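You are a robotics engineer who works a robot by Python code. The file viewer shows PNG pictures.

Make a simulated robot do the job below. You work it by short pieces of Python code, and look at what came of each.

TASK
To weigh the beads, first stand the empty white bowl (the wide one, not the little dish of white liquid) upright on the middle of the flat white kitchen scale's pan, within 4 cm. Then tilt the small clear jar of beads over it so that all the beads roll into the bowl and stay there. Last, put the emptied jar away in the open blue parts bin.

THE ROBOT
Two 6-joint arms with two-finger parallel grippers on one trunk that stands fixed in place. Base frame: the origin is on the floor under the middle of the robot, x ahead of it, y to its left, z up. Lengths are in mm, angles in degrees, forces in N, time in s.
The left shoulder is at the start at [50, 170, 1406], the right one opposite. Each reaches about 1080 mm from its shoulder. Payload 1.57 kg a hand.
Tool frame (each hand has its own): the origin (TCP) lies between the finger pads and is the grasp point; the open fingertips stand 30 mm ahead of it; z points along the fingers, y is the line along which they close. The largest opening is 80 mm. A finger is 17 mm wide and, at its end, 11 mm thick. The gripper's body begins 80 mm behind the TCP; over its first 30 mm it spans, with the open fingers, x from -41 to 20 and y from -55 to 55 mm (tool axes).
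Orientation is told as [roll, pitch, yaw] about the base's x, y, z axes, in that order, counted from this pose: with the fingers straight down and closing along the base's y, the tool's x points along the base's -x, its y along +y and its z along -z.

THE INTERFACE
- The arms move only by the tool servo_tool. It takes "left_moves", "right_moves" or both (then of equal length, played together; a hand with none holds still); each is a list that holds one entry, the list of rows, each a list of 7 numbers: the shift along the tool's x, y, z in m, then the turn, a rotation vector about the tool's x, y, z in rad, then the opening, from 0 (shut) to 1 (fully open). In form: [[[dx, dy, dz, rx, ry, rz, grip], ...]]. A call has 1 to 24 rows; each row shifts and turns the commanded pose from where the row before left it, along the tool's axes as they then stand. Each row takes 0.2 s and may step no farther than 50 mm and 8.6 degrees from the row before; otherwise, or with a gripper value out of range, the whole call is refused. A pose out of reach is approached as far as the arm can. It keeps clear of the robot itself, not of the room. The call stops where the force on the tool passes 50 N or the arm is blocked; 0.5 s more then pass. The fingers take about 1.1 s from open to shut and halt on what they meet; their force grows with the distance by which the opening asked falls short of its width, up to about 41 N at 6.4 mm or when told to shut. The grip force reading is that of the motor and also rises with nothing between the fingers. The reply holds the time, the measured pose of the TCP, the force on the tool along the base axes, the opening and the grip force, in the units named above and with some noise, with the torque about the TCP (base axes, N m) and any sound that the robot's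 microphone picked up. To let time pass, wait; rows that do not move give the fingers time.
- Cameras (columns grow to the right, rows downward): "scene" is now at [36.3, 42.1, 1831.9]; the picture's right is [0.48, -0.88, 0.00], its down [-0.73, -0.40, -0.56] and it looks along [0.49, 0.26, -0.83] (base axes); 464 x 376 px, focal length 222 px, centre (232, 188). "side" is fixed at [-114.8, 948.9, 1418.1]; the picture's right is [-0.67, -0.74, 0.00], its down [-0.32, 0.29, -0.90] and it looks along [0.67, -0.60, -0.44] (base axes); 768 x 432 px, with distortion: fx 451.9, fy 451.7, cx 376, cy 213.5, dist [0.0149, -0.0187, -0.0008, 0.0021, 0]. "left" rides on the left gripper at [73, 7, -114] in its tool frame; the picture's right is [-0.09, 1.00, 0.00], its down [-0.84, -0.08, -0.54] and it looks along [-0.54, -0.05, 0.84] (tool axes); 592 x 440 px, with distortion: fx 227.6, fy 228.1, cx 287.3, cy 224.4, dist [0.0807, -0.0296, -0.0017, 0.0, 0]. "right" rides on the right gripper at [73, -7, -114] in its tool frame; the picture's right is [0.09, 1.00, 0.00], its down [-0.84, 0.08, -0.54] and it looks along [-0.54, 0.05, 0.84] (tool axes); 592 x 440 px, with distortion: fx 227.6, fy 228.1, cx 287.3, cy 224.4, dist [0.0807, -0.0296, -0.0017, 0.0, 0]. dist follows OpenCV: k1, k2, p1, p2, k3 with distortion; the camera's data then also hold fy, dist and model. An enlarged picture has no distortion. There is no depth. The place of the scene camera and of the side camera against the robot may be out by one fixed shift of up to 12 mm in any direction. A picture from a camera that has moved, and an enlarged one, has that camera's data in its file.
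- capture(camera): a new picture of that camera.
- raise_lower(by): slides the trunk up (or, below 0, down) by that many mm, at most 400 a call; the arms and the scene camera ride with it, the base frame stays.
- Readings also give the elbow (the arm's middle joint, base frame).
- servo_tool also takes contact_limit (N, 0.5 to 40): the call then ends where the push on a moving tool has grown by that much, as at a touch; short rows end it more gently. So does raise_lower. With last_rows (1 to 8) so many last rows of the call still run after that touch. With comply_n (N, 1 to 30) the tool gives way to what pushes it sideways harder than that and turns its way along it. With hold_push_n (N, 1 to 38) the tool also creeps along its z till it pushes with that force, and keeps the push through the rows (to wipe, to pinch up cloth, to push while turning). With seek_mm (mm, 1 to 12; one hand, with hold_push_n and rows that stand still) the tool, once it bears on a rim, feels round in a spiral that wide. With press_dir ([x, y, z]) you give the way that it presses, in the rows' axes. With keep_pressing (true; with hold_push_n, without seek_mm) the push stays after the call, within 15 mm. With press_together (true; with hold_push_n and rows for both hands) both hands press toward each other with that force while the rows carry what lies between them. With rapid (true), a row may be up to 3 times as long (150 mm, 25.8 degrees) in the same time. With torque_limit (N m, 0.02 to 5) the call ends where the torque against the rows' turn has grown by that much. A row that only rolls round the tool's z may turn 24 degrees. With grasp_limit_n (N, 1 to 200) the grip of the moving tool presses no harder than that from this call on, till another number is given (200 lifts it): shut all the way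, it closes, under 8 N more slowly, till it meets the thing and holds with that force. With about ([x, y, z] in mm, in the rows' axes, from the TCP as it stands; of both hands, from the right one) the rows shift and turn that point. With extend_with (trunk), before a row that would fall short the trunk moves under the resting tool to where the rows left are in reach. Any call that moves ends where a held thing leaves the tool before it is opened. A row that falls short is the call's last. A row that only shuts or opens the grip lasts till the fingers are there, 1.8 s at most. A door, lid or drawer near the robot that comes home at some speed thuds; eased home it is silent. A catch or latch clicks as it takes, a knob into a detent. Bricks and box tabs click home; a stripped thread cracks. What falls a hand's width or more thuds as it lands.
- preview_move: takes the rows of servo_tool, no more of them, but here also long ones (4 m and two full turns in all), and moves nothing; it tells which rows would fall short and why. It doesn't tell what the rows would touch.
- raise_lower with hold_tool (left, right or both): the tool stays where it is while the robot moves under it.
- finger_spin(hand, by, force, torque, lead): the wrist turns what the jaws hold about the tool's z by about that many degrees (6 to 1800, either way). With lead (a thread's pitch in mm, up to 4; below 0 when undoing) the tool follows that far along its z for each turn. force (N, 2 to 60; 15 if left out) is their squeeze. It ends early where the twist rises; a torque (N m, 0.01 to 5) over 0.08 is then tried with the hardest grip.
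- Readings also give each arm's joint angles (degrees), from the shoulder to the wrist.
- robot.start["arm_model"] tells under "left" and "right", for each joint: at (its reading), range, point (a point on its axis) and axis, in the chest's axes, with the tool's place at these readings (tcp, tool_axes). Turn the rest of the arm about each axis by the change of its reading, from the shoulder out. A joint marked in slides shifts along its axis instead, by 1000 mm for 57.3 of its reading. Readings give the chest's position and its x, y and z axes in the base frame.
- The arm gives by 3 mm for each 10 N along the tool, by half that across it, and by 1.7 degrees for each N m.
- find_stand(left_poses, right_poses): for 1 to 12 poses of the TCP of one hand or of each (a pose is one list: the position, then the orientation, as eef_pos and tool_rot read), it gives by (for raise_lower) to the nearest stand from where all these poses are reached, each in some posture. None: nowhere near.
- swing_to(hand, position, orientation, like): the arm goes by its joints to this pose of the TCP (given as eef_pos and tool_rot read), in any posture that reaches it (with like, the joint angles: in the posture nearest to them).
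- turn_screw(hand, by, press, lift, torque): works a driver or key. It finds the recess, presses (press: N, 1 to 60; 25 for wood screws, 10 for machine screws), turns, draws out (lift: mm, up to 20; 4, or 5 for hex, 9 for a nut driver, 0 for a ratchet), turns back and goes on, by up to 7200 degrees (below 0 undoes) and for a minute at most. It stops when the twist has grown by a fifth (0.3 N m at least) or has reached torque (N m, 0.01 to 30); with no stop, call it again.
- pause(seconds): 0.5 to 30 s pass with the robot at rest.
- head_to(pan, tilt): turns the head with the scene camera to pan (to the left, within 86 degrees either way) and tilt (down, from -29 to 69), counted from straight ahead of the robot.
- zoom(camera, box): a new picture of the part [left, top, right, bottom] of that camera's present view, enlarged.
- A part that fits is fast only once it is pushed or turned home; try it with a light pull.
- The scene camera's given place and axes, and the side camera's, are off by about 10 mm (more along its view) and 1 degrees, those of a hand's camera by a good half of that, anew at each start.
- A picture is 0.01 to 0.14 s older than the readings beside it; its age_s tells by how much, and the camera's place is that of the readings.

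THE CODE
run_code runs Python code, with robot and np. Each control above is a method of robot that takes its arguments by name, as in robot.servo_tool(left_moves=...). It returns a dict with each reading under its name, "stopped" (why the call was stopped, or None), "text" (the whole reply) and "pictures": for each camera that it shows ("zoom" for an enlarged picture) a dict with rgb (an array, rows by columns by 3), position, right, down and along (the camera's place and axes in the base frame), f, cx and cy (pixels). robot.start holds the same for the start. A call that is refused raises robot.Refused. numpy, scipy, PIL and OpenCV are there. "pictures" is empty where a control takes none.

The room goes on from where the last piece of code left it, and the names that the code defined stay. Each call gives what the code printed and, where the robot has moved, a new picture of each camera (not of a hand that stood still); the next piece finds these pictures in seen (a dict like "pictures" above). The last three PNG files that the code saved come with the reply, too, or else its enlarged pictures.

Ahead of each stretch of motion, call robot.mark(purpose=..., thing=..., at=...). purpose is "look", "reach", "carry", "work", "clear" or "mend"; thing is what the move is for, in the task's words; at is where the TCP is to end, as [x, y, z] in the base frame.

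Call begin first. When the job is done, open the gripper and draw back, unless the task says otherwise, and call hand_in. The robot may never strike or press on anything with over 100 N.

Request:
begin()

```text
The code runs in /workdir/runs/start0.
clock: 0.0
left_eef_pos: [511.0, 519.7, 1184.4]
left_tool_rot: [0.0, -0.1, 0.1]
left_force: [0.7, -0.4, -0.6]
left_moment: [-0.01, 0.03, 0.04]
left_gripper_width: 79.7
left_grip_force: 0.1
left_joint angles: [37.1, 0.0, 5.1, 5.1, 0.0, -90.0, -37.1]
left_elbow: [428.5, 457.8, 1407.4]
right_eef_pos: [656.9, -66.2, 1184.8]
right_tool_rot: [0.0, 0.0, 0.0]
right_force: [0.1, 0.0, -0.2]
right_moment: [-0.02, -0.01, 0.0]
right_gripper_width: 79.9
right_grip_force: 0.1
right_joint angles: [-9.6, 0.0, 5.6, 6.8, 0.0, -90.0, 9.6]
right_elbow: [557.2, -82.3, 1406.1]
trunk travel left (down, up): [-911.0, 59.0]
chest position: [1.1, 0.6, 1405.8]
chest axes: [[1.0, 0.0, -0.0004], [0.0, 1.0, -0.0006], [0.0004, 0.0006, 1.0]]
head pan, tilt: [28.5, 56.2]
at 0 s; pictures: scene, right, left, side
```

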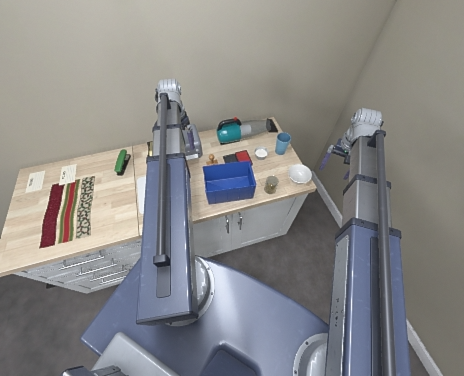

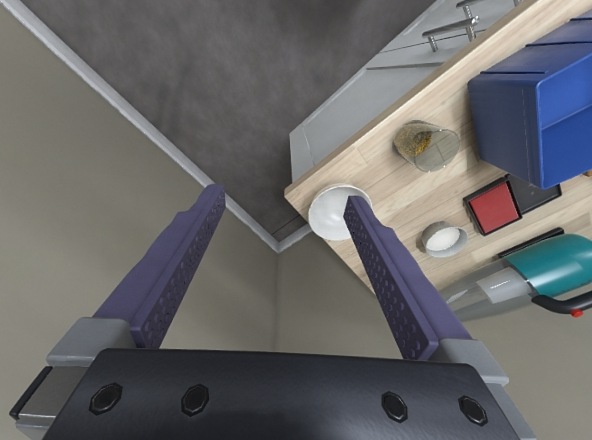

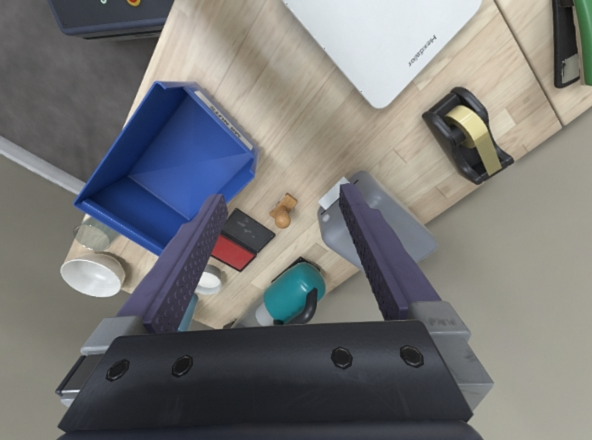

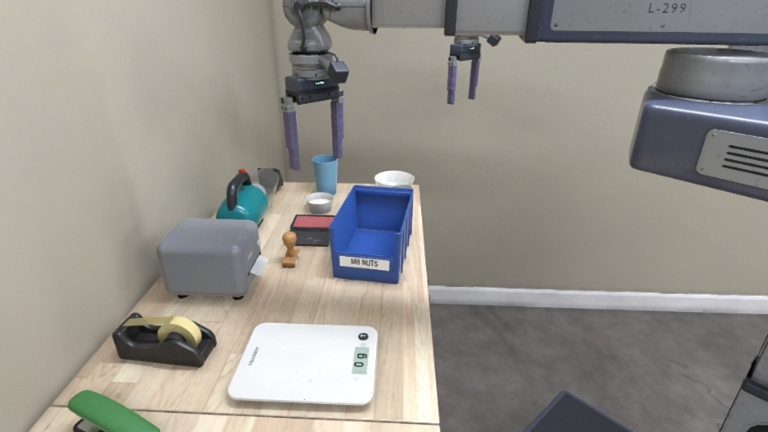

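```python
import json
from PIL import Image
s=robot.start
for k,v in s.items():
    if k not in('pictures','text'): print(k,v)
for c,p in s['pictures'].items():
    print(c,{k:v for k,v in p.items() if k!='rgb'})
z1=robot.zoom(camera='scene',box=[230,120,330,200])['pictures']['zoom']
z2=robot.zoom(camera='right',box=[290,100,490,260])['pictures']['zoom']
z3=robot.zoom(camera='side',box=[200,290,420,420])['pictures']['zoom']
for z in (z1,z2,z3): print({k:v for k,v in z.items() if k!='rgb'}, z['rgb'].shape)
```

```text
stopped None
clock 0.0
left_eef_pos [511.0, 519.7, 1184.4]
left_tool_rot [0.0, -0.1, 0.1]
left_force [0.7, -0.4, -0.6]
left_moment [-0.01, 0.03, 0.04]
left_gripper_width 79.7
left_grip_force 0.1
left_joint angles [37.1, 0.0, 5.1, 5.1, 0.0, -90.0, -37.1]
left_elbow [428.5, 457.8, 1407.4]
right_eef_pos [656.9, -66.2, 1184.8]
right_tool_rot [0.0, 0.0, 0.0]
right_force [0.1, 0.0, -0.2]
right_moment [-0.02, -0.01, 0.0]
right_gripper_width 79.9
right_grip_force 0.1
right_joint angles [-9.6, 0.0, 5.6, 6.8, 0.0, -90.0, 9.6]
right_elbow [557.2, -82.3, 1406.1]
trunk travel left (down, up) [-911.0, 59.0]
chest position [1.1, 0.6, 1405.8]
chest axes [[1.0, 0.0, -0.0004], [0.0, 1.0, -0.0006], [0.0004, 0.0006, 1.0]]
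head pan, tilt [28.5, 56.2]
arm_model {'left': {'at': [37.07, 0.0, 5.08, 5.08, -0.01, -89.99, -37.07], 'range': [[-107.0, 107.0], [0.0, 0.0], [0.0, 14.0], [0.0, 14.0], [-164.0, 164.0], [-115.0, 115.0], [-172.0, 172.0]], 'point': [[49.5, 169.2, -109.2], [49.5, 169.1, 0.8], [343.5, 391.3, 1.1], [430.2, 456.8, 1.1], [430.2, 456.8, 1.1], [510.0, 517.1, 1.2], [510.0, 517.1, -63.8]], 'axis': [[-0.0004, -0.0006, 1.0], [0.0, 0.0, 0.0], [0.7979, 0.6029, 0.0007], [0.7979, 0.6029, 0.0007], [-0.7979, -0.6029, -0.0007], [0.6029, -0.7979, -0.0005], [-0.0004, -0.001, 1.0]], 'slides': [False, False, True, True, False, False, False], 'tcp': [510.0, 517.3, -218.8], 'tool_axes': [[-1.0, -0.0001, -0.0004], [-0.0001, 1.0, 0.001], [0.0004, 0.001, -1.0]]}, 'right': {'at': [-9.59, 0.0, 5.56, 6.78, 0.0, -90.0, 9.59], 'range': [[-107.0, 107.0], [0.0, 0.0], [0.0, 14.0], [0.0, 14.0], [-164.0, 164.0], [-115.0, 115.0], [-172.0, 172.0]], 'point': [[49.5, -170.8, -109.4], [49.5, -170.9, 0.6], [421.2, -108.1, 0.8], [557.6, -85.0, 0.8], [557.6, -85.0, 0.8], [656.2, -68.3, 0.9], [656.2, -68.3, -64.1]], 'axis': [[0.0004, 0.0006, -1.0], [0.0, 0.0, 0.0], [0.986, 0.1666, 0.0005], [0.986, 0.1666, 0.0005], [0.986, 0.1666, 0.0005], [0.1666, -0.986, -0.0005], [0.0004, 0.0006, -1.0]], 'slides': [False, False, True, True, False, False, False], 'tcp': [656.3, -68.2, -219.1], 'tool_axes': [[-1.0, 0.0, -0.0004], [0.0, 1.0, 0.0006], [0.0004, 0.0006, -1.0]]}}
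scene {'position': array([  36.3,   42.1, 1831.9]), 'right': array([ 4.767e-01, -8.791e-01,  4.000e-04]), 'down': array([-0.7304, -0.3963, -0.5563]), 'along': array([ 0.4892,  0.2649, -0.831 ]), 'f': 221.7, 'cx': 232.0, 'cy': 188.0, 'age_s': 0.043}
right {'position': array([ 585.8,  -72.4, 1300.1]), 'right': array([-9.300e-02,  9.957e-01,  4.000e-04]), 'down': array([0.8367, 0.0779, 0.542 ]), 'along': array([ 0.5397,  0.0506, -0.8403]), 'f': 227.6, 'cx': 287.3, 'cy': 224.4, 'fy': 228.1, 'dist': array([ 0.0807, -0.0296, -0.0017,  0.    ,  0.    ]), 'model': 'radial', 'age_s': 0.021}
left {'position': array([ 437. ,  525.9, 1297.4]), 'right': array([ 8.99e-02,  9.96e-01, -5.00e-04]), 'down': array([ 0.8374, -0.0753,  0.5414]), 'along': array([ 0.5392, -0.0491, -0.8408]), 'f': 227.6, 'cx': 287.3, 'cy': 224.4, 'fy': 228.1, 'dist': array([ 0.0807, -0.0296, -0.0017,  0.    ,  0.    ]), 'model': 'radial', 'age_s': 0.048}
side {'position': array([-114.8,  948.9, 1418.1]), 'right': array([-0.6728, -0.7398,  0.    ]), 'down': array([-0.3236,  0.2943, -0.8992]), 'along': array([ 0.6653, -0.605 , -0.4375]), 'f': 451.9, 'cx': 376.0, 'cy': 213.5, 'fy': 451.7, 'dist': array([ 0.0149, -0.0187, -0.0008,  0.0021,  0.    ]), 'model': 'radial', 'age_s': 0.077}
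{'position': array([  36.3,   42.1, 1831.9]), 'right': array([ 4.767e-01, -8.791e-01,  4.000e-04]), 'down': array([-0.7304, -0.3963, -0.5563]), 'along': array([ 0.4892,  0.2649, -0.831 ]), 'f': 1028.5, 'cx': 9.3, 'cy': 317.9, 'age_s': 0.043} (376, 464, 3)
{'position': array([ 585.8,  -72.4, 1300.1]), 'right': array([-9.300e-02,  9.957e-01,  4.000e-04]), 'down': array([0.8367, 0.0779, 0.542 ]), 'along': array([ 0.5397,  0.0506, -0.8403]), 'f': 644.8, 'cx': 17.0, 'cy': 343.4, 'age_s': 0.021} (444, 592, 3)
{'position': array([-114.8,  948.9, 1418.1]), 'right': array([-0.6728, -0.7398,  0.    ]), 'down': array([-0.3236,  0.2943, -0.8992]), 'along': array([ 0.6653, -0.605 , -0.4375]), 'f': 1511.4, 'cx': 605.0, 'cy': -255.9, 'age_s': 0.077} (435, 768, 3)
at 0 s; pictures: 002_zoom.png, 003_zoom.png, 004_zoom.png
```

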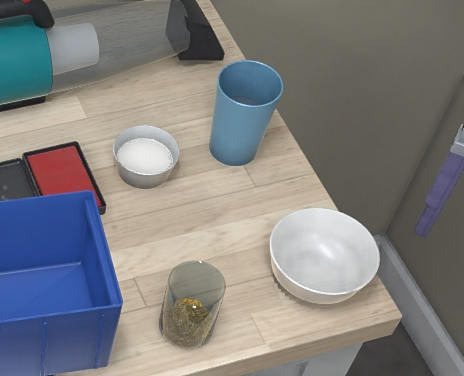

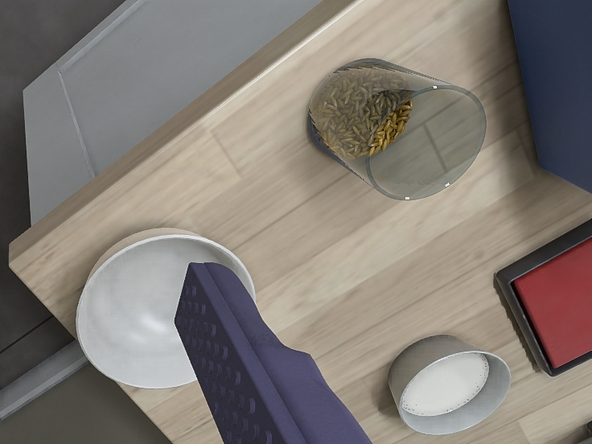

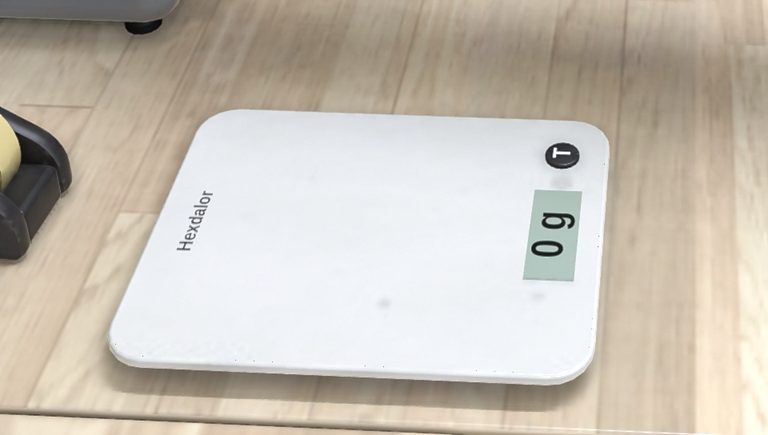

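```python
import cv2
from scipy.spatial.transform import Rotation as Rot
def ray(p,u,v):
    f=p['f'];fy=p.get('fy',f)
    if 'dist' in p and p['dist'] is not None:
        K=np.array([[f,0,p['cx']],[0,fy,p['cy']],[0,0,1.]])
        x,y=cv2.undistortPoints(np.array([[[u,v]]],float),K,np.array(p['dist'],float))[0,0]
    else: x,y=(u-p['cx'])/f,(v-p['cy'])/fy
    d=np.array(p['along'])+x*np.array(p['right'])+y*np.array(p['down'])
    return np.array(p['position'],float),d/np.linalg.norm(d)
def atz(p,u,v,z):
    o,d=ray(p,u,v); return o+d*(z-o[2])/d[2]
def tri(*obs):
    A=np.zeros((3,3));b=np.zeros(3);R=[]
    for p,u,v in obs:
        o,d=ray(p,u,v);M=np.eye(3)-np.outer(d,d);A+=M;b+=M@o;R.append((o,M))
    x=np.linalg.solve(A,b)
    return x.round(1),[round(float(np.linalg.norm(M@(x-o))),1) for o,M in R]
def proj(p,X):
    X=np.atleast_2d(np.array(X,float))-np.array(p['position'])
    c=np.stack([X@np.array(p['right']),X@np.array(p['down']),X@np.array(p['along'])],1)
    f=p['f'];fy=p.get('fy',f)
    K=np.array([[f,0,p['cx']],[0,fy,p['cy']],[0,0,1.]])
    d=np.array(p['dist'],float) if p.get('dist') is not None else np.zeros(5)
    return cv2.projectPoints(c,np.zeros(3),np.zeros(3),K,d)[0][:,0]
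def save(p,name,sc=1):
    im=Image.fromarray(p['rgb'] if isinstance(p,dict) else p)
    if sc!=1: im=im.resize((int(im.width*sc),int(im.height*sc)),Image.LANCZOS)
    im.save(name)
def zoom(c,box): return robot.zoom(camera=c,box=box)['pictures']['zoom']
S=s['pictures']
zl1=zoom('left',[40,190,160,310]); zl2=zoom('left',[260,0,500,130]); zs2=zoom('side',[300,140,440,300])
```

```text
at 0 s; pictures: 005_zoom.png, 006_zoom.png, 007_zoom.png
```

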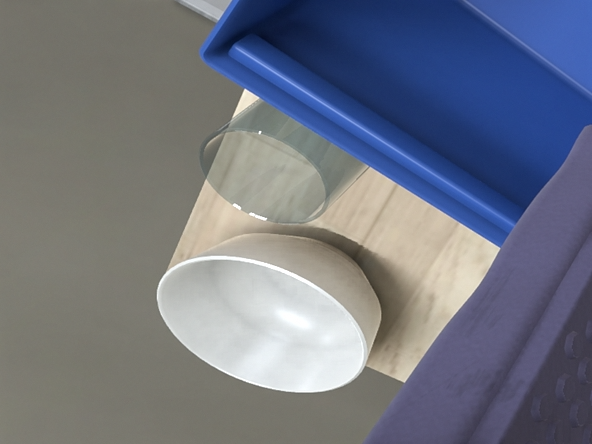

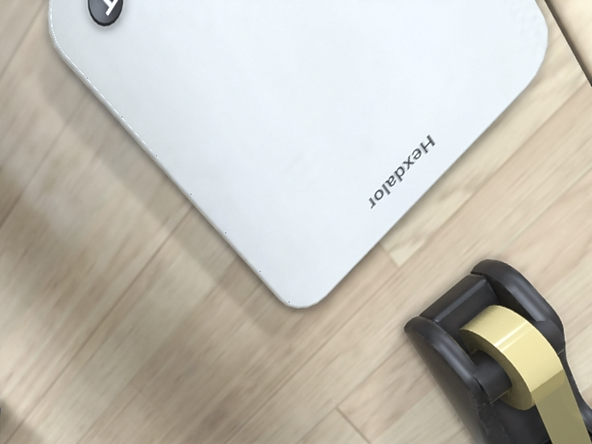

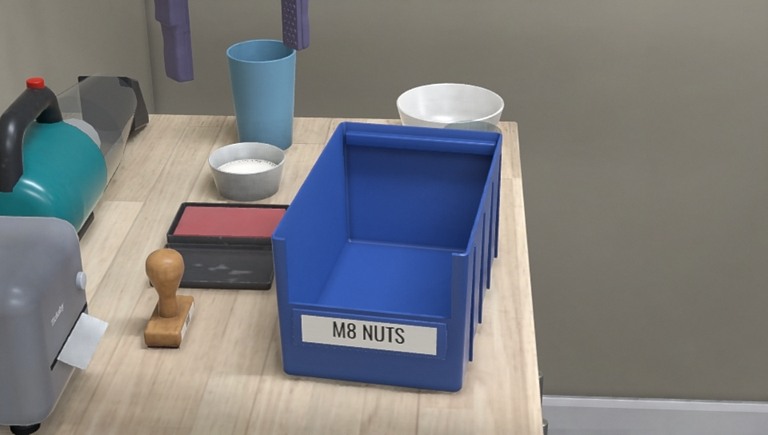

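```python
print('bowl',tri((z1,324,251),(z2,167,312),(zl1,263,324),(zs2,450,104)), tri((z2,167,312),(zl1,263,324)))
print('jar',tri((z1,196,284),(z2,427,143),(zl1,264,177)),tri((z2,427,143),(zl1,264,177)))
print('corner',tri((z1,401,316),(z2,9,264),(zs2,517,121)))
print('T',tri((z3,562,155),(zl2,105,5)))
print('Hexd H',tri((z3,184,249),(zl2,430,139)),'r',tri((z3,207,192),(zl2,371,205)))
from scipy.optimize import least_squares
def fitcircle(obs,x0):
    def res(x):
        r=[]
        for p,pts in obs:
            th=np.linspace(0,2*np.pi,721)
            C=proj(p,np.stack([x[0]+x[3]*np.cos(th),x[1]+x[3]*np.sin(th),x[2]+0*th],1))
            dist=np.linalg.norm(np.array(x[:3])-p['position'])
            for q in pts:
                q=np.array(q,float)
                a=C[:-1];ab=C[1:]-a
                t=np.clip(((q-a)*ab).sum(1)/(ab*ab).sum(1),0,1)
                d=np.linalg.norm(a+t[:,None]*ab-q,axis=1).min()
                sg=1 if cv2.pointPolygonTest(C.astype(np.float32),(float(q[0]),float(q[1])),False)<0 else -1
                r.append(sg*d*dist/p['f'])
        return np.array(r)
    o=least_squares(res,x0,diff_step=None,x_scale=1.0)
    return o.x.round(1),np.sqrt((o.fun**2).mean()).round(2)
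b_z1=[(270,245),(312,209),(379,258),(330,294),(283,273),(358,222)]
b_z2=[(76,325),(168,235),(256,298),(150,389),(105,265),(100,370),(225,248)]
b_zl=[(157,295),(210,256),(368,352),(310,392),(300,277),(205,361)]
b_zs=[(397,103),(450,83),(504,104)]
print(fitcircle([(z2,b_z2),(zl1,b_zl)],[760,-30,900,55]))
print(fitcircle([(z1,b_z1),(z2,b_z2),(zl1,b_zl),(zs2,b_zs)],[760,-30,900,55]))
j_z1=[(168,283),(196,261),(225,285),(198,308)]
j_z2=[(367,165),(440,85),(487,125),(407,200),(448,186),(395,108)]
j_zl=[(199,157),(235,128),(329,195),(290,224),(237,209),(290,146)]
print(fitcircle([(z2,j_z2),(zl1,j_zl)],[660,90,930,25]))
print(fitcircle([(z1,j_z1),(z2,j_z2),(zl1,j_zl)],[660,90,930,25]))
```

```text
bowl (array([794.1,  55.7, 922.1]), [21.0, 6.4, 10.9, 7.5]) (array([792.6,  49.6, 914.9]), [4.8, 4.8])
jar (array([662.1, 159.2, 961.1]), [16.0, 8.4, 10.2]) (array([658.7, 153.1, 953.2]), [3.0, 3.0])
corner (array([793.7, -50.1, 875.3]), [18.9, 9.2, 11.8])
T (array([349.5, 553.6, 885.8]), [2.3, 2.3])
Hexd H (array([419.6, 730.5, 886. ]), [2.8, 2.8]) r (array([447.5, 703.3, 885.8]), [2.4, 2.4])
(array([797. ,  48.8, 913.5,  60.2]), np.float64(4.22))
(array([800.1,  53.3, 919.5,  61.8]), np.float64(9.37))
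(array([659.8, 153.8, 953.3,  30. ]), np.float64(2.8))
(array([663.3, 156.3, 955.9, -31.3]), np.float64(8.47))
at 0 s; pictures: none, as the robot has not moved
```

```python
for rows in ([[0,0,0.02,0,0,0,1]],[[0,0,0.05,0,0,0,1]]*5,[[0.05,0,0,0,0,0,1]],[[0,0,0,0,0.14,0,1]]*8):
    print(robot.preview_move(left_moves=[rows])['text']);print('--')
print(robot.preview_move(left_moves=[[[0,0,0.05,0,0,0,1]]*5],right_moves=[[[0,0,0.05,0,0,0,1]]*5]))
print(robot.find_stand(left_poses=[[750,90,905,0,0,0]]))
for (u,v) in [(100,362),(213,108),(612,122),(590,382)]:
    print(atz(z3,u,v,886).round(0))
```

```text
left hand would fall short: row 1 (row 1: the arm can't take that pose from this posture; short by 20.0 mm and 0.0 degrees; no clear posture reaches the last pose from here; with extend_with the robot looks for a place from which the rows are in reach)
--
left hand would fall short: row 1, 2, 3, 4, 5 (row 1: the arm can't take that pose from this posture; short by 49.0 mm and 0.0 degrees; the last pose is in reach with the trunk moved by -250.0 mm; with extend_with the robot looks for a place from which the rows are in reach)
--
every row is in reach
--
left hand would fall short: row 2, 3, 4, 5, 6, 7, 8 (row 2: the arm can't take that pose from this posture; short by 2.0 mm and 8.0 degrees; no clear posture reaches the last pose from here; with extend_with the robot looks for a place from which the rows are in reach)
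--
{'stopped': None, 'text': "left hand would fall short: row 1, 2, 3, 4, 5 (row 1: the arm can't take that pose from this posture; short by 49.0 mm and 0.0 degrees; the last pose is in reach with the trunk moved by -250.0 mm; with extend_with the robot looks for a place from which the rows are in reach)\nright hand would fall short: row 1, 2, 3, 4, 5 (row 1: the arm can't take that pose from this posture; short by 49.0 mm and 0.0 degrees; the last pose is in reach with the trunk moved by -250.0 mm; with extend_with the robot looks for a place from which the rows are in reach)", 'left hand would fall short': "row 1, 2, 3, 4, 5 (row 1: the arm can't take that pose from this posture; short by 49.0 mm and 0.0 degrees; the last pose is in reach with the trunk moved by -250.0 mm; with extend_with the robot looks for a place from which the rows are in reach)", 'right hand would fall short': "row 1, 2, 3, 4, 5 (row 1: the arm can't take that pose from this posture; short by 49.0 mm and 0.0 degrees; the last pose is in reach with the trunk moved by -250.0 mm; with extend_with the robot looks for a place from which the rows are in reach)", 'pictures': {}}
{'stopped': None, 'text': 'by: None', 'by': None, 'pictures': {}}
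[386. 792. 886.]
[505. 670. 886.]
[352. 519. 886.]
[234. 641. 886.]
at 0 s; pictures: scene, side
```

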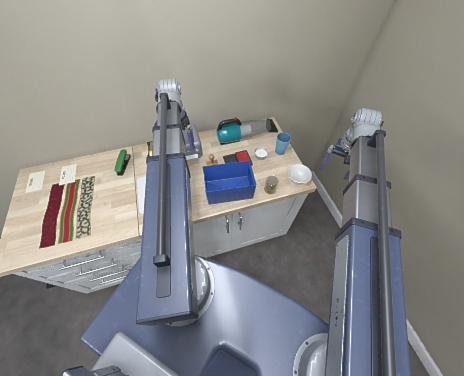

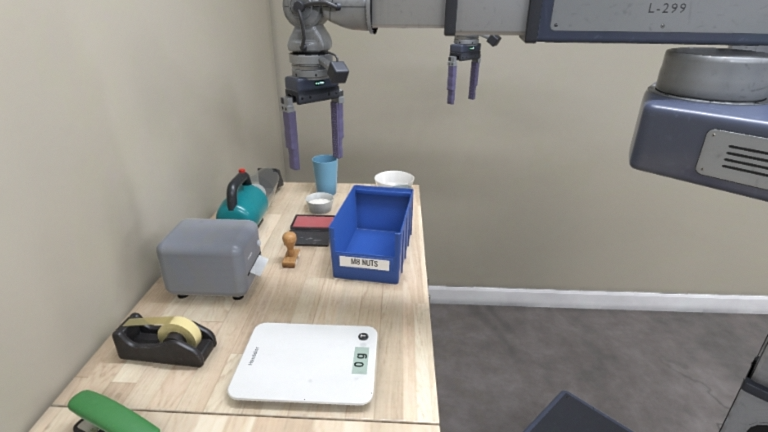

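```python
za=zoom('scene',[190,140,275,209]); zb=zoom('left',[65,70,305,280]); zc=zoom('right',[440,60,592,330])
save(za,'a.png',2);save(zb,'b.png',2);save(zc,'c.png',2)
```

```text
at 0 s; pictures: a.png, b.png, c.png
```

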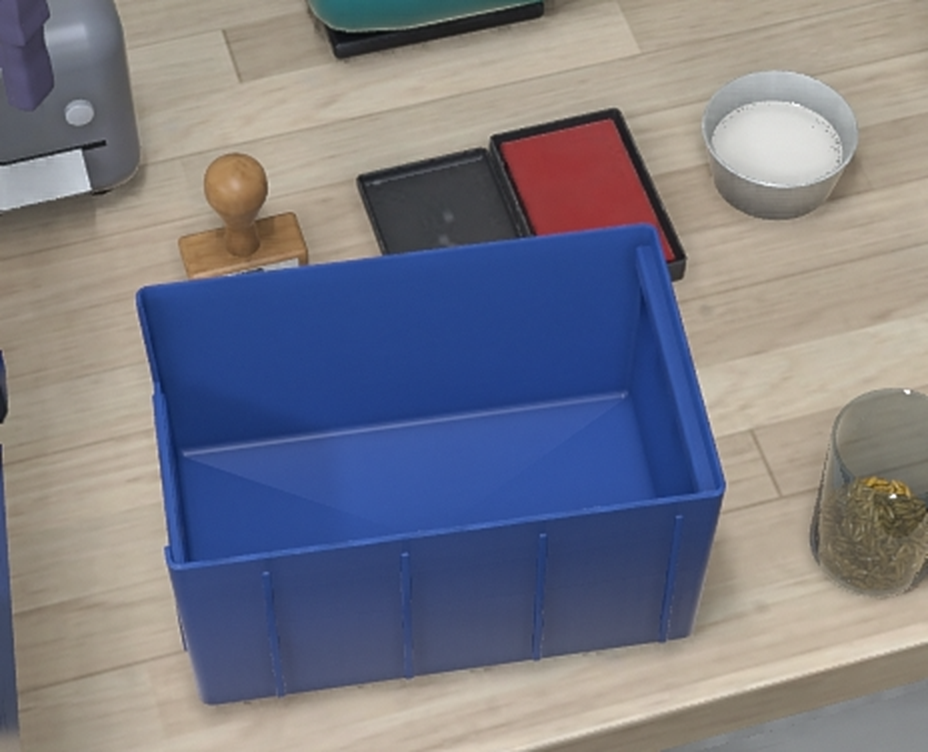

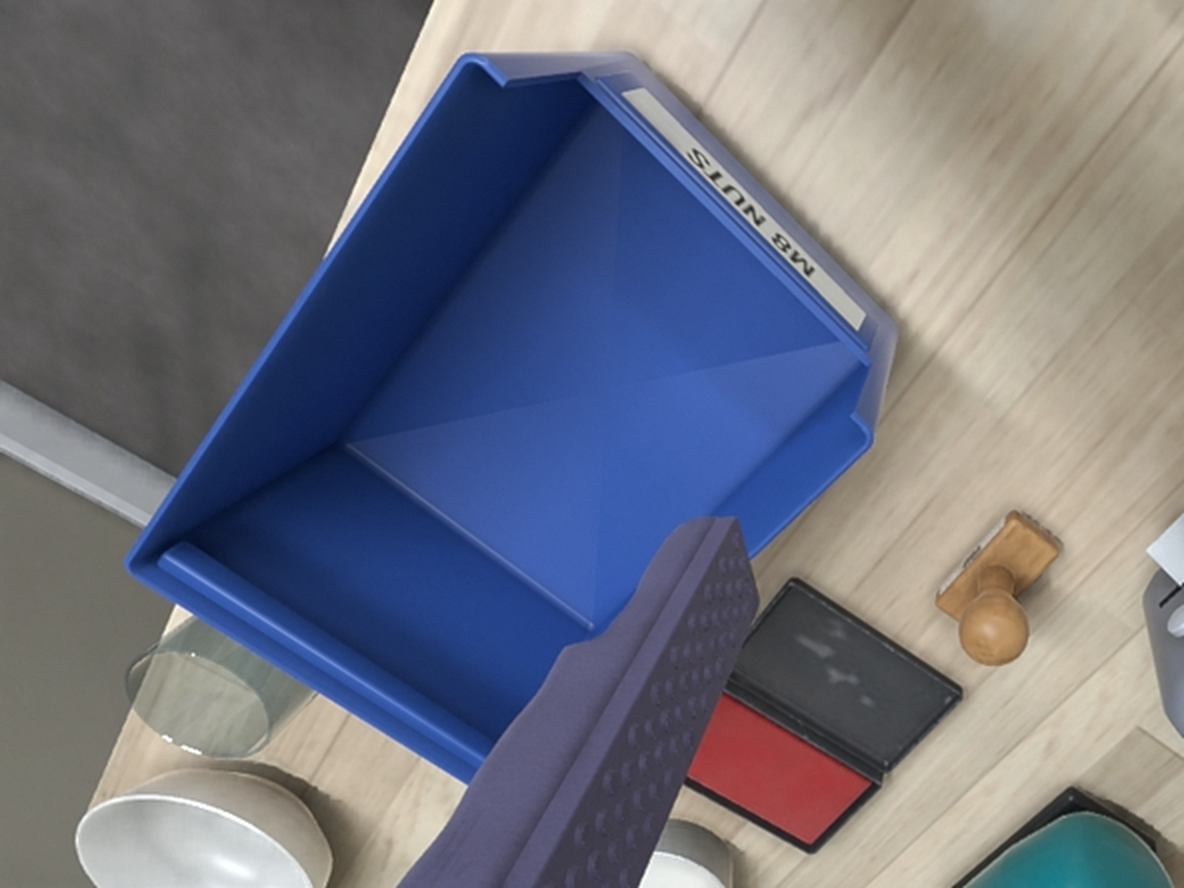

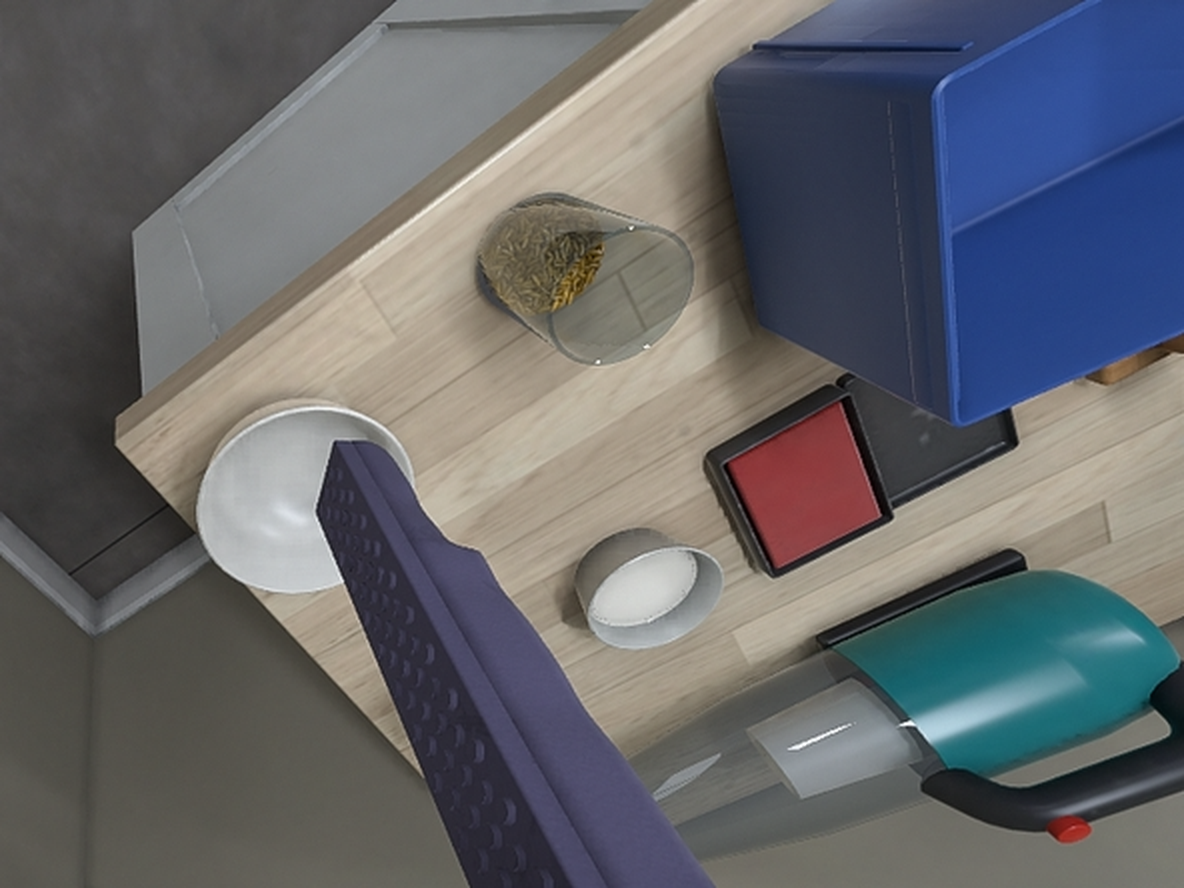

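```python
zd=zoom('side',[255,40,505,180]); ze=zoom('scene',[305,120,385,185]); zf=zoom('left',[180,140,400,305])
save(zd,'a.png',2);save(ze,'b.png',2);save(zf,'c.png',2)
L=np.array(s['left_eef_pos']);Rr=np.array(s['right_eef_pos'])
for nm,P in(('L',L),('R',Rr)):
    tips=[P+[0,45,-30],P+[0,-45,-30]]
    print(nm,(proj(zd,tips)*2).round(),(proj(ze,tips)*2).round())
print((proj(zf,[L+[dx,dy,-30] for dy in(40,-40) for dx in (-8.5,8.5)])*2).round())
print((proj(zc,[Rr+[dx,dy,-30] for dy in(40,-40) for dx in (-8.5,8.5)])*2).round())
```

```text
L [[247. 785.]
 [506. 714.]] [[-1484.   301.]
 [-1278.   389.]]
R [[1199.  388.]
 [1325.  359.]] [[217. 631.]
 [493. 738.]]
[[897. 251.]
 [891. 370.]
 [263. 303.]
 [292. 417.]]
[[323. 426.]
 [305. 498.]
 [-75. 391.]
 [-71. 467.]]
at 0 s; pictures: a.png, b.png, c.png
```

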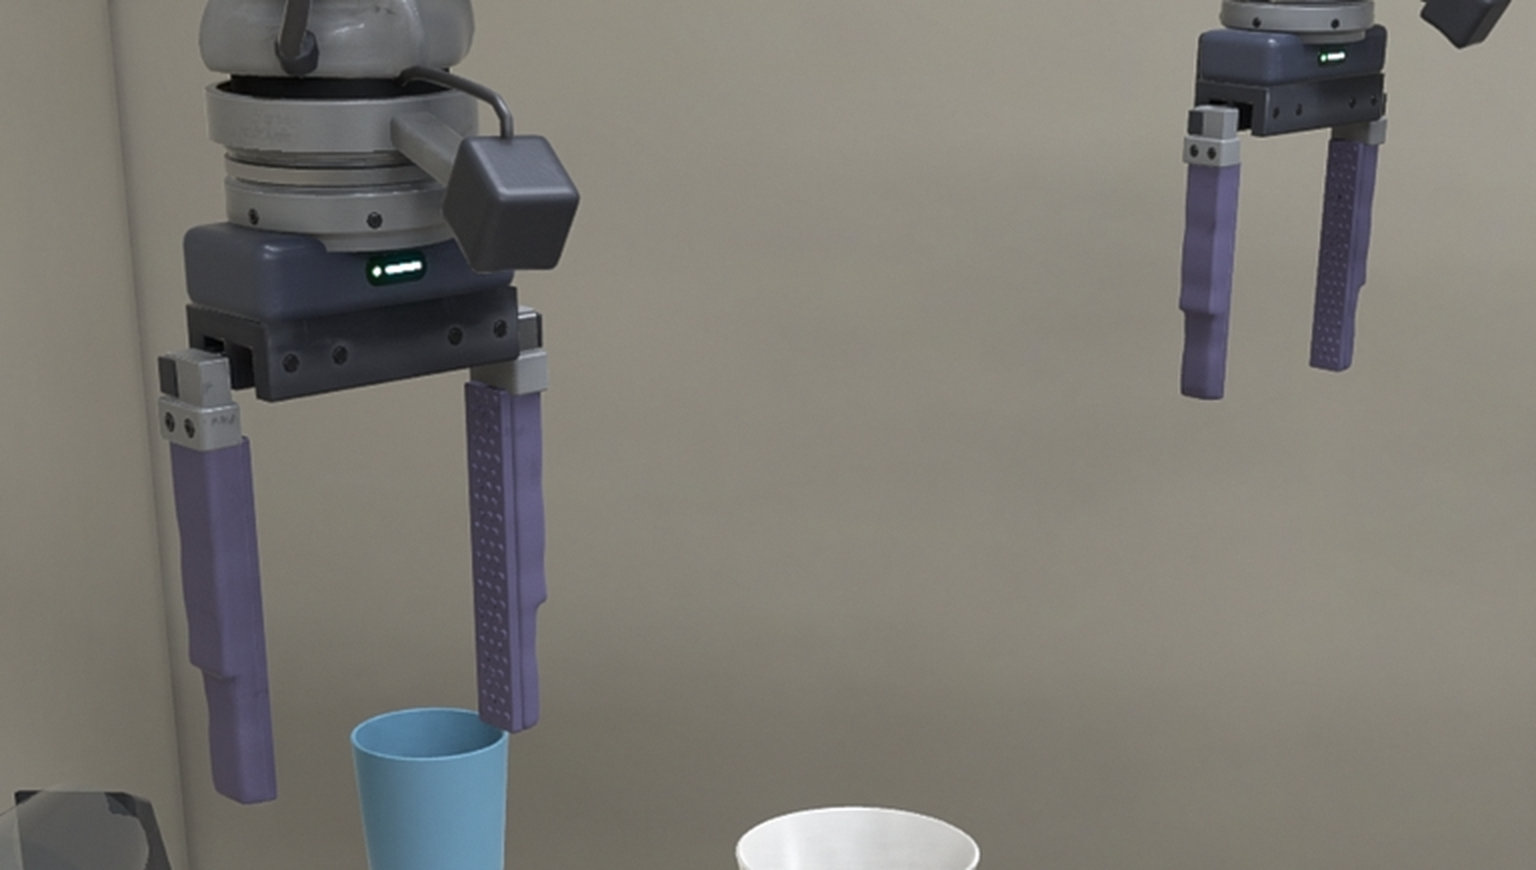

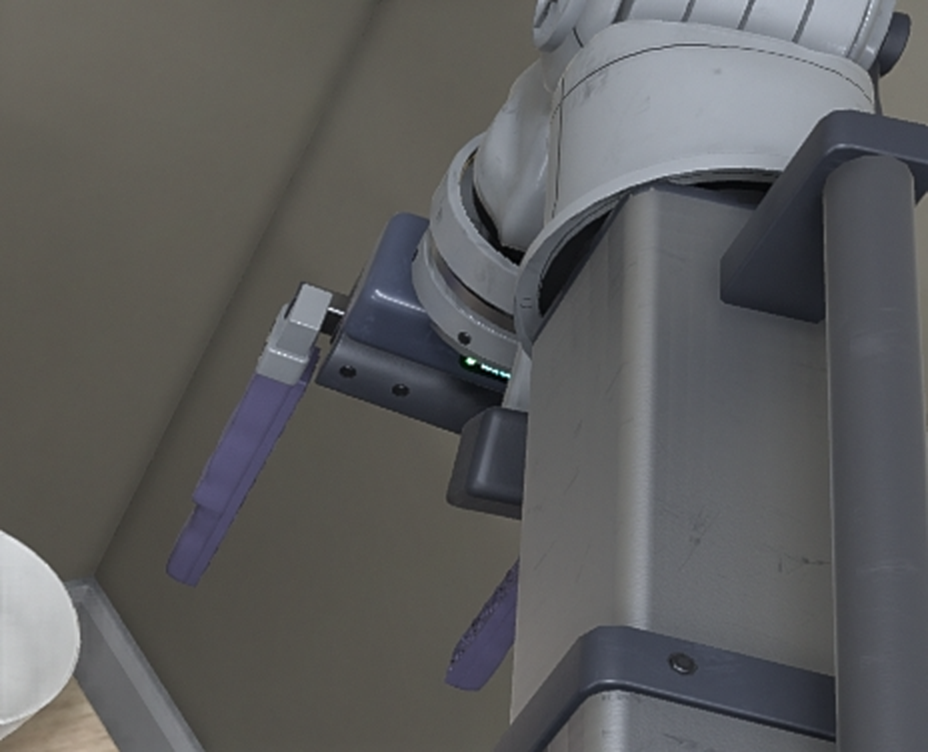

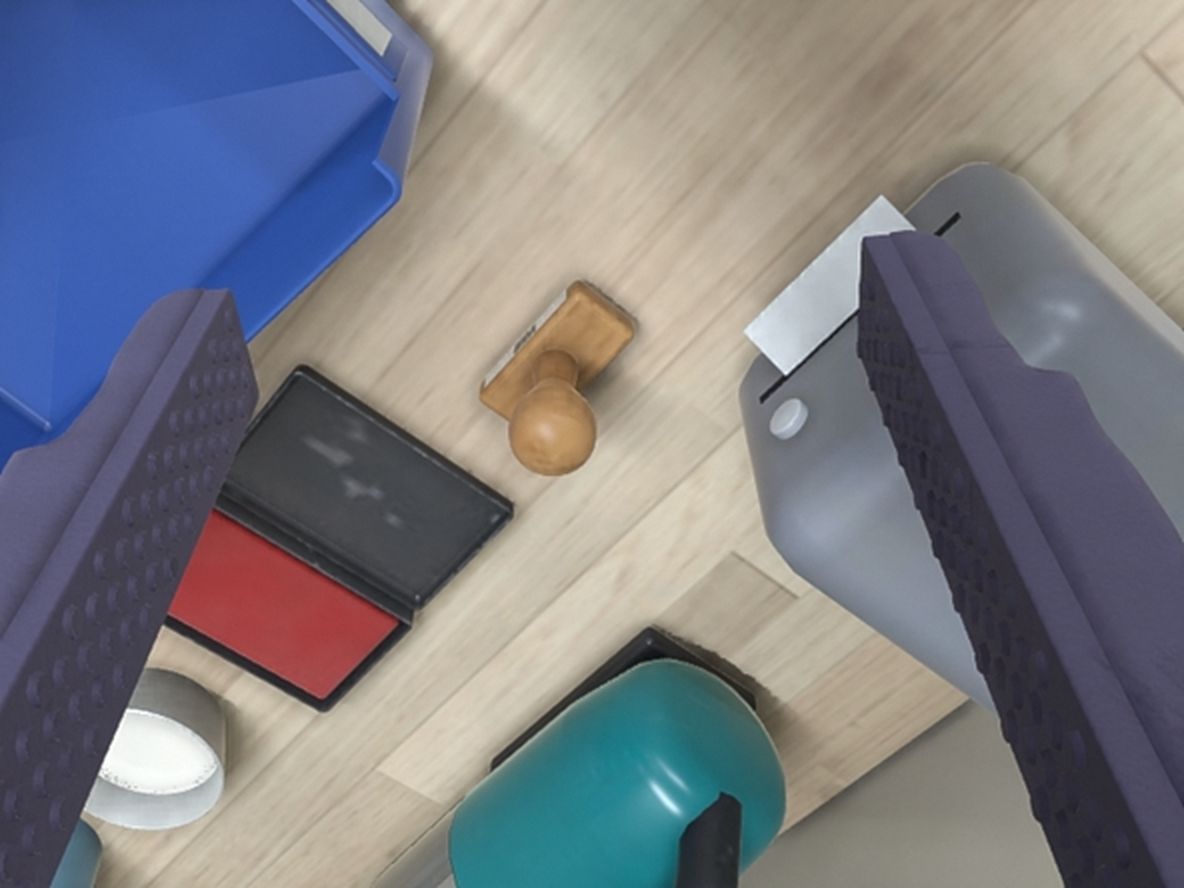

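```python
cams=['scene','side','left','right']
for z in (z1,za,ze,S['scene']): z['cam']='scene'
for z in (z3,zs2,zd,S['side']): z['cam']='side'
for z in (zl1,zl2,zb,zf,S['left']): z['cam']='left'
for z in (z2,zc,S['right']): z['cam']='right'
COR={c:np.zeros(6) for c in cams}
def corr(p,x=None,cam=None):
    if x is None: x=COR[cam or p['cam']]
    M=np.stack([p['right'],p['down'],p['along']],1).astype(float)
    q=dict(p);q['position']=np.array(p['position'])+M@x[:3]
    M=M@Rot.from_rotvec(np.radians(x[3:6])).as_matrix()
    q['right'],q['down'],q['along']=M.T
    return q
def h(p,u,v): return (p,u/2,v/2)
F={
'corner':[(z1,401,316),(z2,9,264),(zs2,517,121)],
'T':[(z3,562,155),(zl2,105,5)],
'H':[(z3,184,249),(zl2,430,139)],'r':[(z3,207,192),(zl2,371,205)],
'knob':[h(za,236,184),(zs2,165,266),h(zf,552,432)],
'binBN':[h(za,722,491),(zs2,501,133),h(zb,129,568),h(zc,939,83)],
'binBF':[h(za,653,226),(zs2,342,123),h(zc,956,422)],
'binFN':[h(za,171,568),(zs2,467,256),h(zb,467,54)],
'binFF':[h(za,138,291),(zs2,273,238),h(zb,873,445)],
'binfloorBF':[h(za,627,395),(zs2,349,240),h(zb,592,628)],
'red1':[h(za,501,144),h(zc,881,514),h(zf,400,622)],
'red2':[h(za,611,119),h(zc,777,567),h(zf,322,699),(zs2,186,207)],
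'lid':[h(za,359,176),h(zc,1018,443),h(zf,513,511)],
'plank':[h(za,640,52),h(zc,733,633),h(zf,379,770)],
'plank2':[h(za,223,32),h(zc,1110,542),h(zf,797,597)],
'plank3':[h(za,240,82),h(zc,1105,502),h(zf,733,551)],
'vacbtn':[(zs2,35,82),h(zc,1070,831)],
'dish':[h(za,780,129),(zs2,247,158),h(zc,655,597)],
'pbtn':[h(za,80,114),(zs2,82,280),h(zf,786,418)],
'cup':[(z1,250,83),(zs2,261,52)],
}
K=[(h(zd,245,797),L+[0,45,-30]),(h(zd,509,724),L+[0,-45,-30]),(h(zd,1202,396),Rr+[0,45,-30]),(h(zd,1331,368),Rr+[0,-45,-30]),
(h(ze,184,572),Rr+[0,45,-30]),(h(ze,464,675),Rr+[0,-45,-30]),
(h(zf,863,238),L+[-8.5,40,-30]),(h(zf,858,352),L+[8.5,40,-30]),(h(zf,230,290),L+[-8.5,-40,-30]),(h(zf,259,398),L+[8.5,-40,-30]),
(h(zc,335,442),Rr+[-8.5,40,-30]),(h(zc,317,512),Rr+[8.5,40,-30])]
names=list(F)
X0=np.array([tri(*F[n])[0] for n in names])
def res(x):
    C={c:x[6*i:6*i+6] for i,c in enumerate(cams)};P=x[24:].reshape(-1,3);r=[]
    for c in cams:
        sg=np.array([7,7,12,.8,.8,.8]) if c in('scene','side') else np.array([3,3,5,.5,.5,.5])
        r+=list(C[c]/sg)
    for n,X in zip(names,P):
        for p,u,v in F[n]:
            d=np.linalg.norm(X-p['position'])
            r+=list((proj(corr(p,C[p['cam']]),X)[0]-[u,v])*d/p['f']/1.2)
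    for (p,u,v),X in K:
        d=np.linalg.norm(X-p['position'])
        r+=list((proj(corr(p,C[p['cam']]),X)[0]-[u,v])*d/p['f']/1.0)
    return np.array(r)
o=least_squares(res,np.r_[np.zeros(24),X0.ravel()],loss='soft_l1')
for i,c in enumerate(cams): COR[c]=o.x[6*i:6*i+6];print(c,COR[c].round(2))
PT=dict(zip(names,o.x[24:].reshape(-1,3)))
for n in names: print(n,PT[n].round(1))
print('rms',np.sqrt((o.fun[24:]**2).mean()),np.abs(o.fun[24:]).max())
print(fitcircle([(corr(z1),b_z1),(corr(z2),b_z2),(corr(zl1),b_zl),(corr(zs2),b_zs)],[790,50,915,55]))
print(fitcircle([(corr(z1),j_z1),(corr(z2),j_z2),(corr(zl1),j_zl)],[660,150,950,25]))
sc=np.array([atz(corr(z3),u,v,PT['H'][2]) for (u,v) in [(100,362),(213,108),(612,122),(590,382)]]);print(sc.round(),sc.mean(0))
```

```text
scene [ 2.91  4.59 -4.46 -0.97  0.31  0.27]
side [ 0.72 -3.37  1.83  0.   -0.06 -0.21]
left [ 5.6   0.61 -1.79 -0.6  -0.51 -0.05]
right [-0.41 -2.66  7.36  0.13  0.08  0.27]
corner [790.  -57.9 870.4]
T [352.5 553.8 888.4]
H [423.  729.5 887.7]
r [450.7 702.5 887.9]
knob [668.9 497.2 931. ]
binBN [576.4 199.8 993.1]
binBF [692.1 287.6 992.5]
binFN [435.9 382.9 993.5]
binFF [552.7 471.6 993.4]
binfloorBF [684.1 288.5 874.9]
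red1 [792.5 414.9 881.6]
red2 [835.4 371.5 882.2]
lid [741.2 471.6 876.6]
plank [898.7 384.4 869.4]
plank2 [805.3 592.2 868.2]
plank3 [776.8 564.3 869.1]
vacbtn [ 906.6  478.3 1020.2]
dish [851.4 284.8 903.6]
pbtn [656.7 576.5 952.6]
cup [937.6 200.4 977.8]
rms 0.4426052019266849 1.5067011492643012
(array([795.5,  47.3, 920.8,  59.5]), np.float64(0.67))
(array([661.9, 149.3, 955.1,  29.6]), np.float64(0.53))
[[387. 789. 888.]
 [507. 668. 888.]
 [355. 516. 888.]
 [236. 637. 888.]] [371.00803066 652.85054208 887.70870879]
at 0 s; pictures: none, as the robot has not moved
```

```python
def circ(c,r,z,n=90):
    th=np.linspace(0,2*np.pi,n+1);return np.stack([c[0]+r*np.cos(th),c[1]+r*np.sin(th),z+0*th],1)
def overlay(p,curves,name,sc=2,cols=None):
    im=cv2.resize(p['rgb'],None,fx=sc,fy=sc,interpolation=cv2.INTER_CUBIC).copy()
    for i,C in enumerate(curves):
        q=(proj(p,C)*sc*16).round().astype(np.int32)
        cv2.polylines(im,[q],False,(cols[i] if cols else (255,0,0)),1,cv2.LINE_AA,4)
    Image.fromarray(im).save(name)
BOWL=np.array([795.5,47.3,920.8]);JAR=np.array([661.9,149.3,955.1])
zg=zoom('left',[55,243,135,303]);zg['cam']='left'
save(zg,'a.png',2)
overlay(corr(zg),[circ(BOWL,59.5,920.8),circ(BOWL,53,895),circ(BOWL,40,877),circ(BOWL,28,869)],'b.png')
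zh=zoom('right',[380,110,475,181]);zh['cam']='right'
overlay(corr(zh),[circ(JAR,29.6,955.1),circ(JAR,29.6,869),circ(JAR,28,900)],'c.png')
print('lip',tri((corr(zs2),290,305),h(corr(zb),868,362)),tri((corr(zs2),449,320),h(corr(zb),580,76)))
for p,u,v in[(S['side'],440,430),(S['side'],429,290),h(zb,436,0),h(zb,326,255),h(zc,700,0)]: print('edge',atz(corr(p),u,v,869).round())
for u,v in[(312,180),(340,225),(425,376)]: print('wall',atz(corr(S['scene']),u,v,0).round())
for u,v in[(278,243),(100,80),(20,0)]: print('wall',atz(corr(S['right']),u,v,0).round())
print('printer',[atz(corr(S['side']),u,v,869).round() for u,v in[(182,297),(238,299)]],'tape',[atz(corr(S['side']),u,v,869).round() for u,v in[(120,360),(203,367),(216,345)]])
```

```text
lip (array([544.2, 464. , 936. ]), [0.1, 0.1]) (array([445.2, 389.6, 937.5]), [0.7, 0.7])
edge [151. 584. 869.]
edge [385. 346. 869.]
edge [418. 318. 869.]
edge [499. 235. 869.]
edge [551. 184. 869.]
wall [1543.  -77.    0.]
wall [1186. -442.    0.]
wall [  400. -1165.     0.]
wall [1576.  -45.    0.]
wall [ 704. -925.    0.]
wall [  443. -1163.     0.]
printer [array([702., 735., 869.]), array([620., 654., 869.])] tape [array([597., 879., 869.]), array([489., 783., 869.]), array([524., 744., 869.])]
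at 0 s; pictures: a.png, b.png, c.png
```

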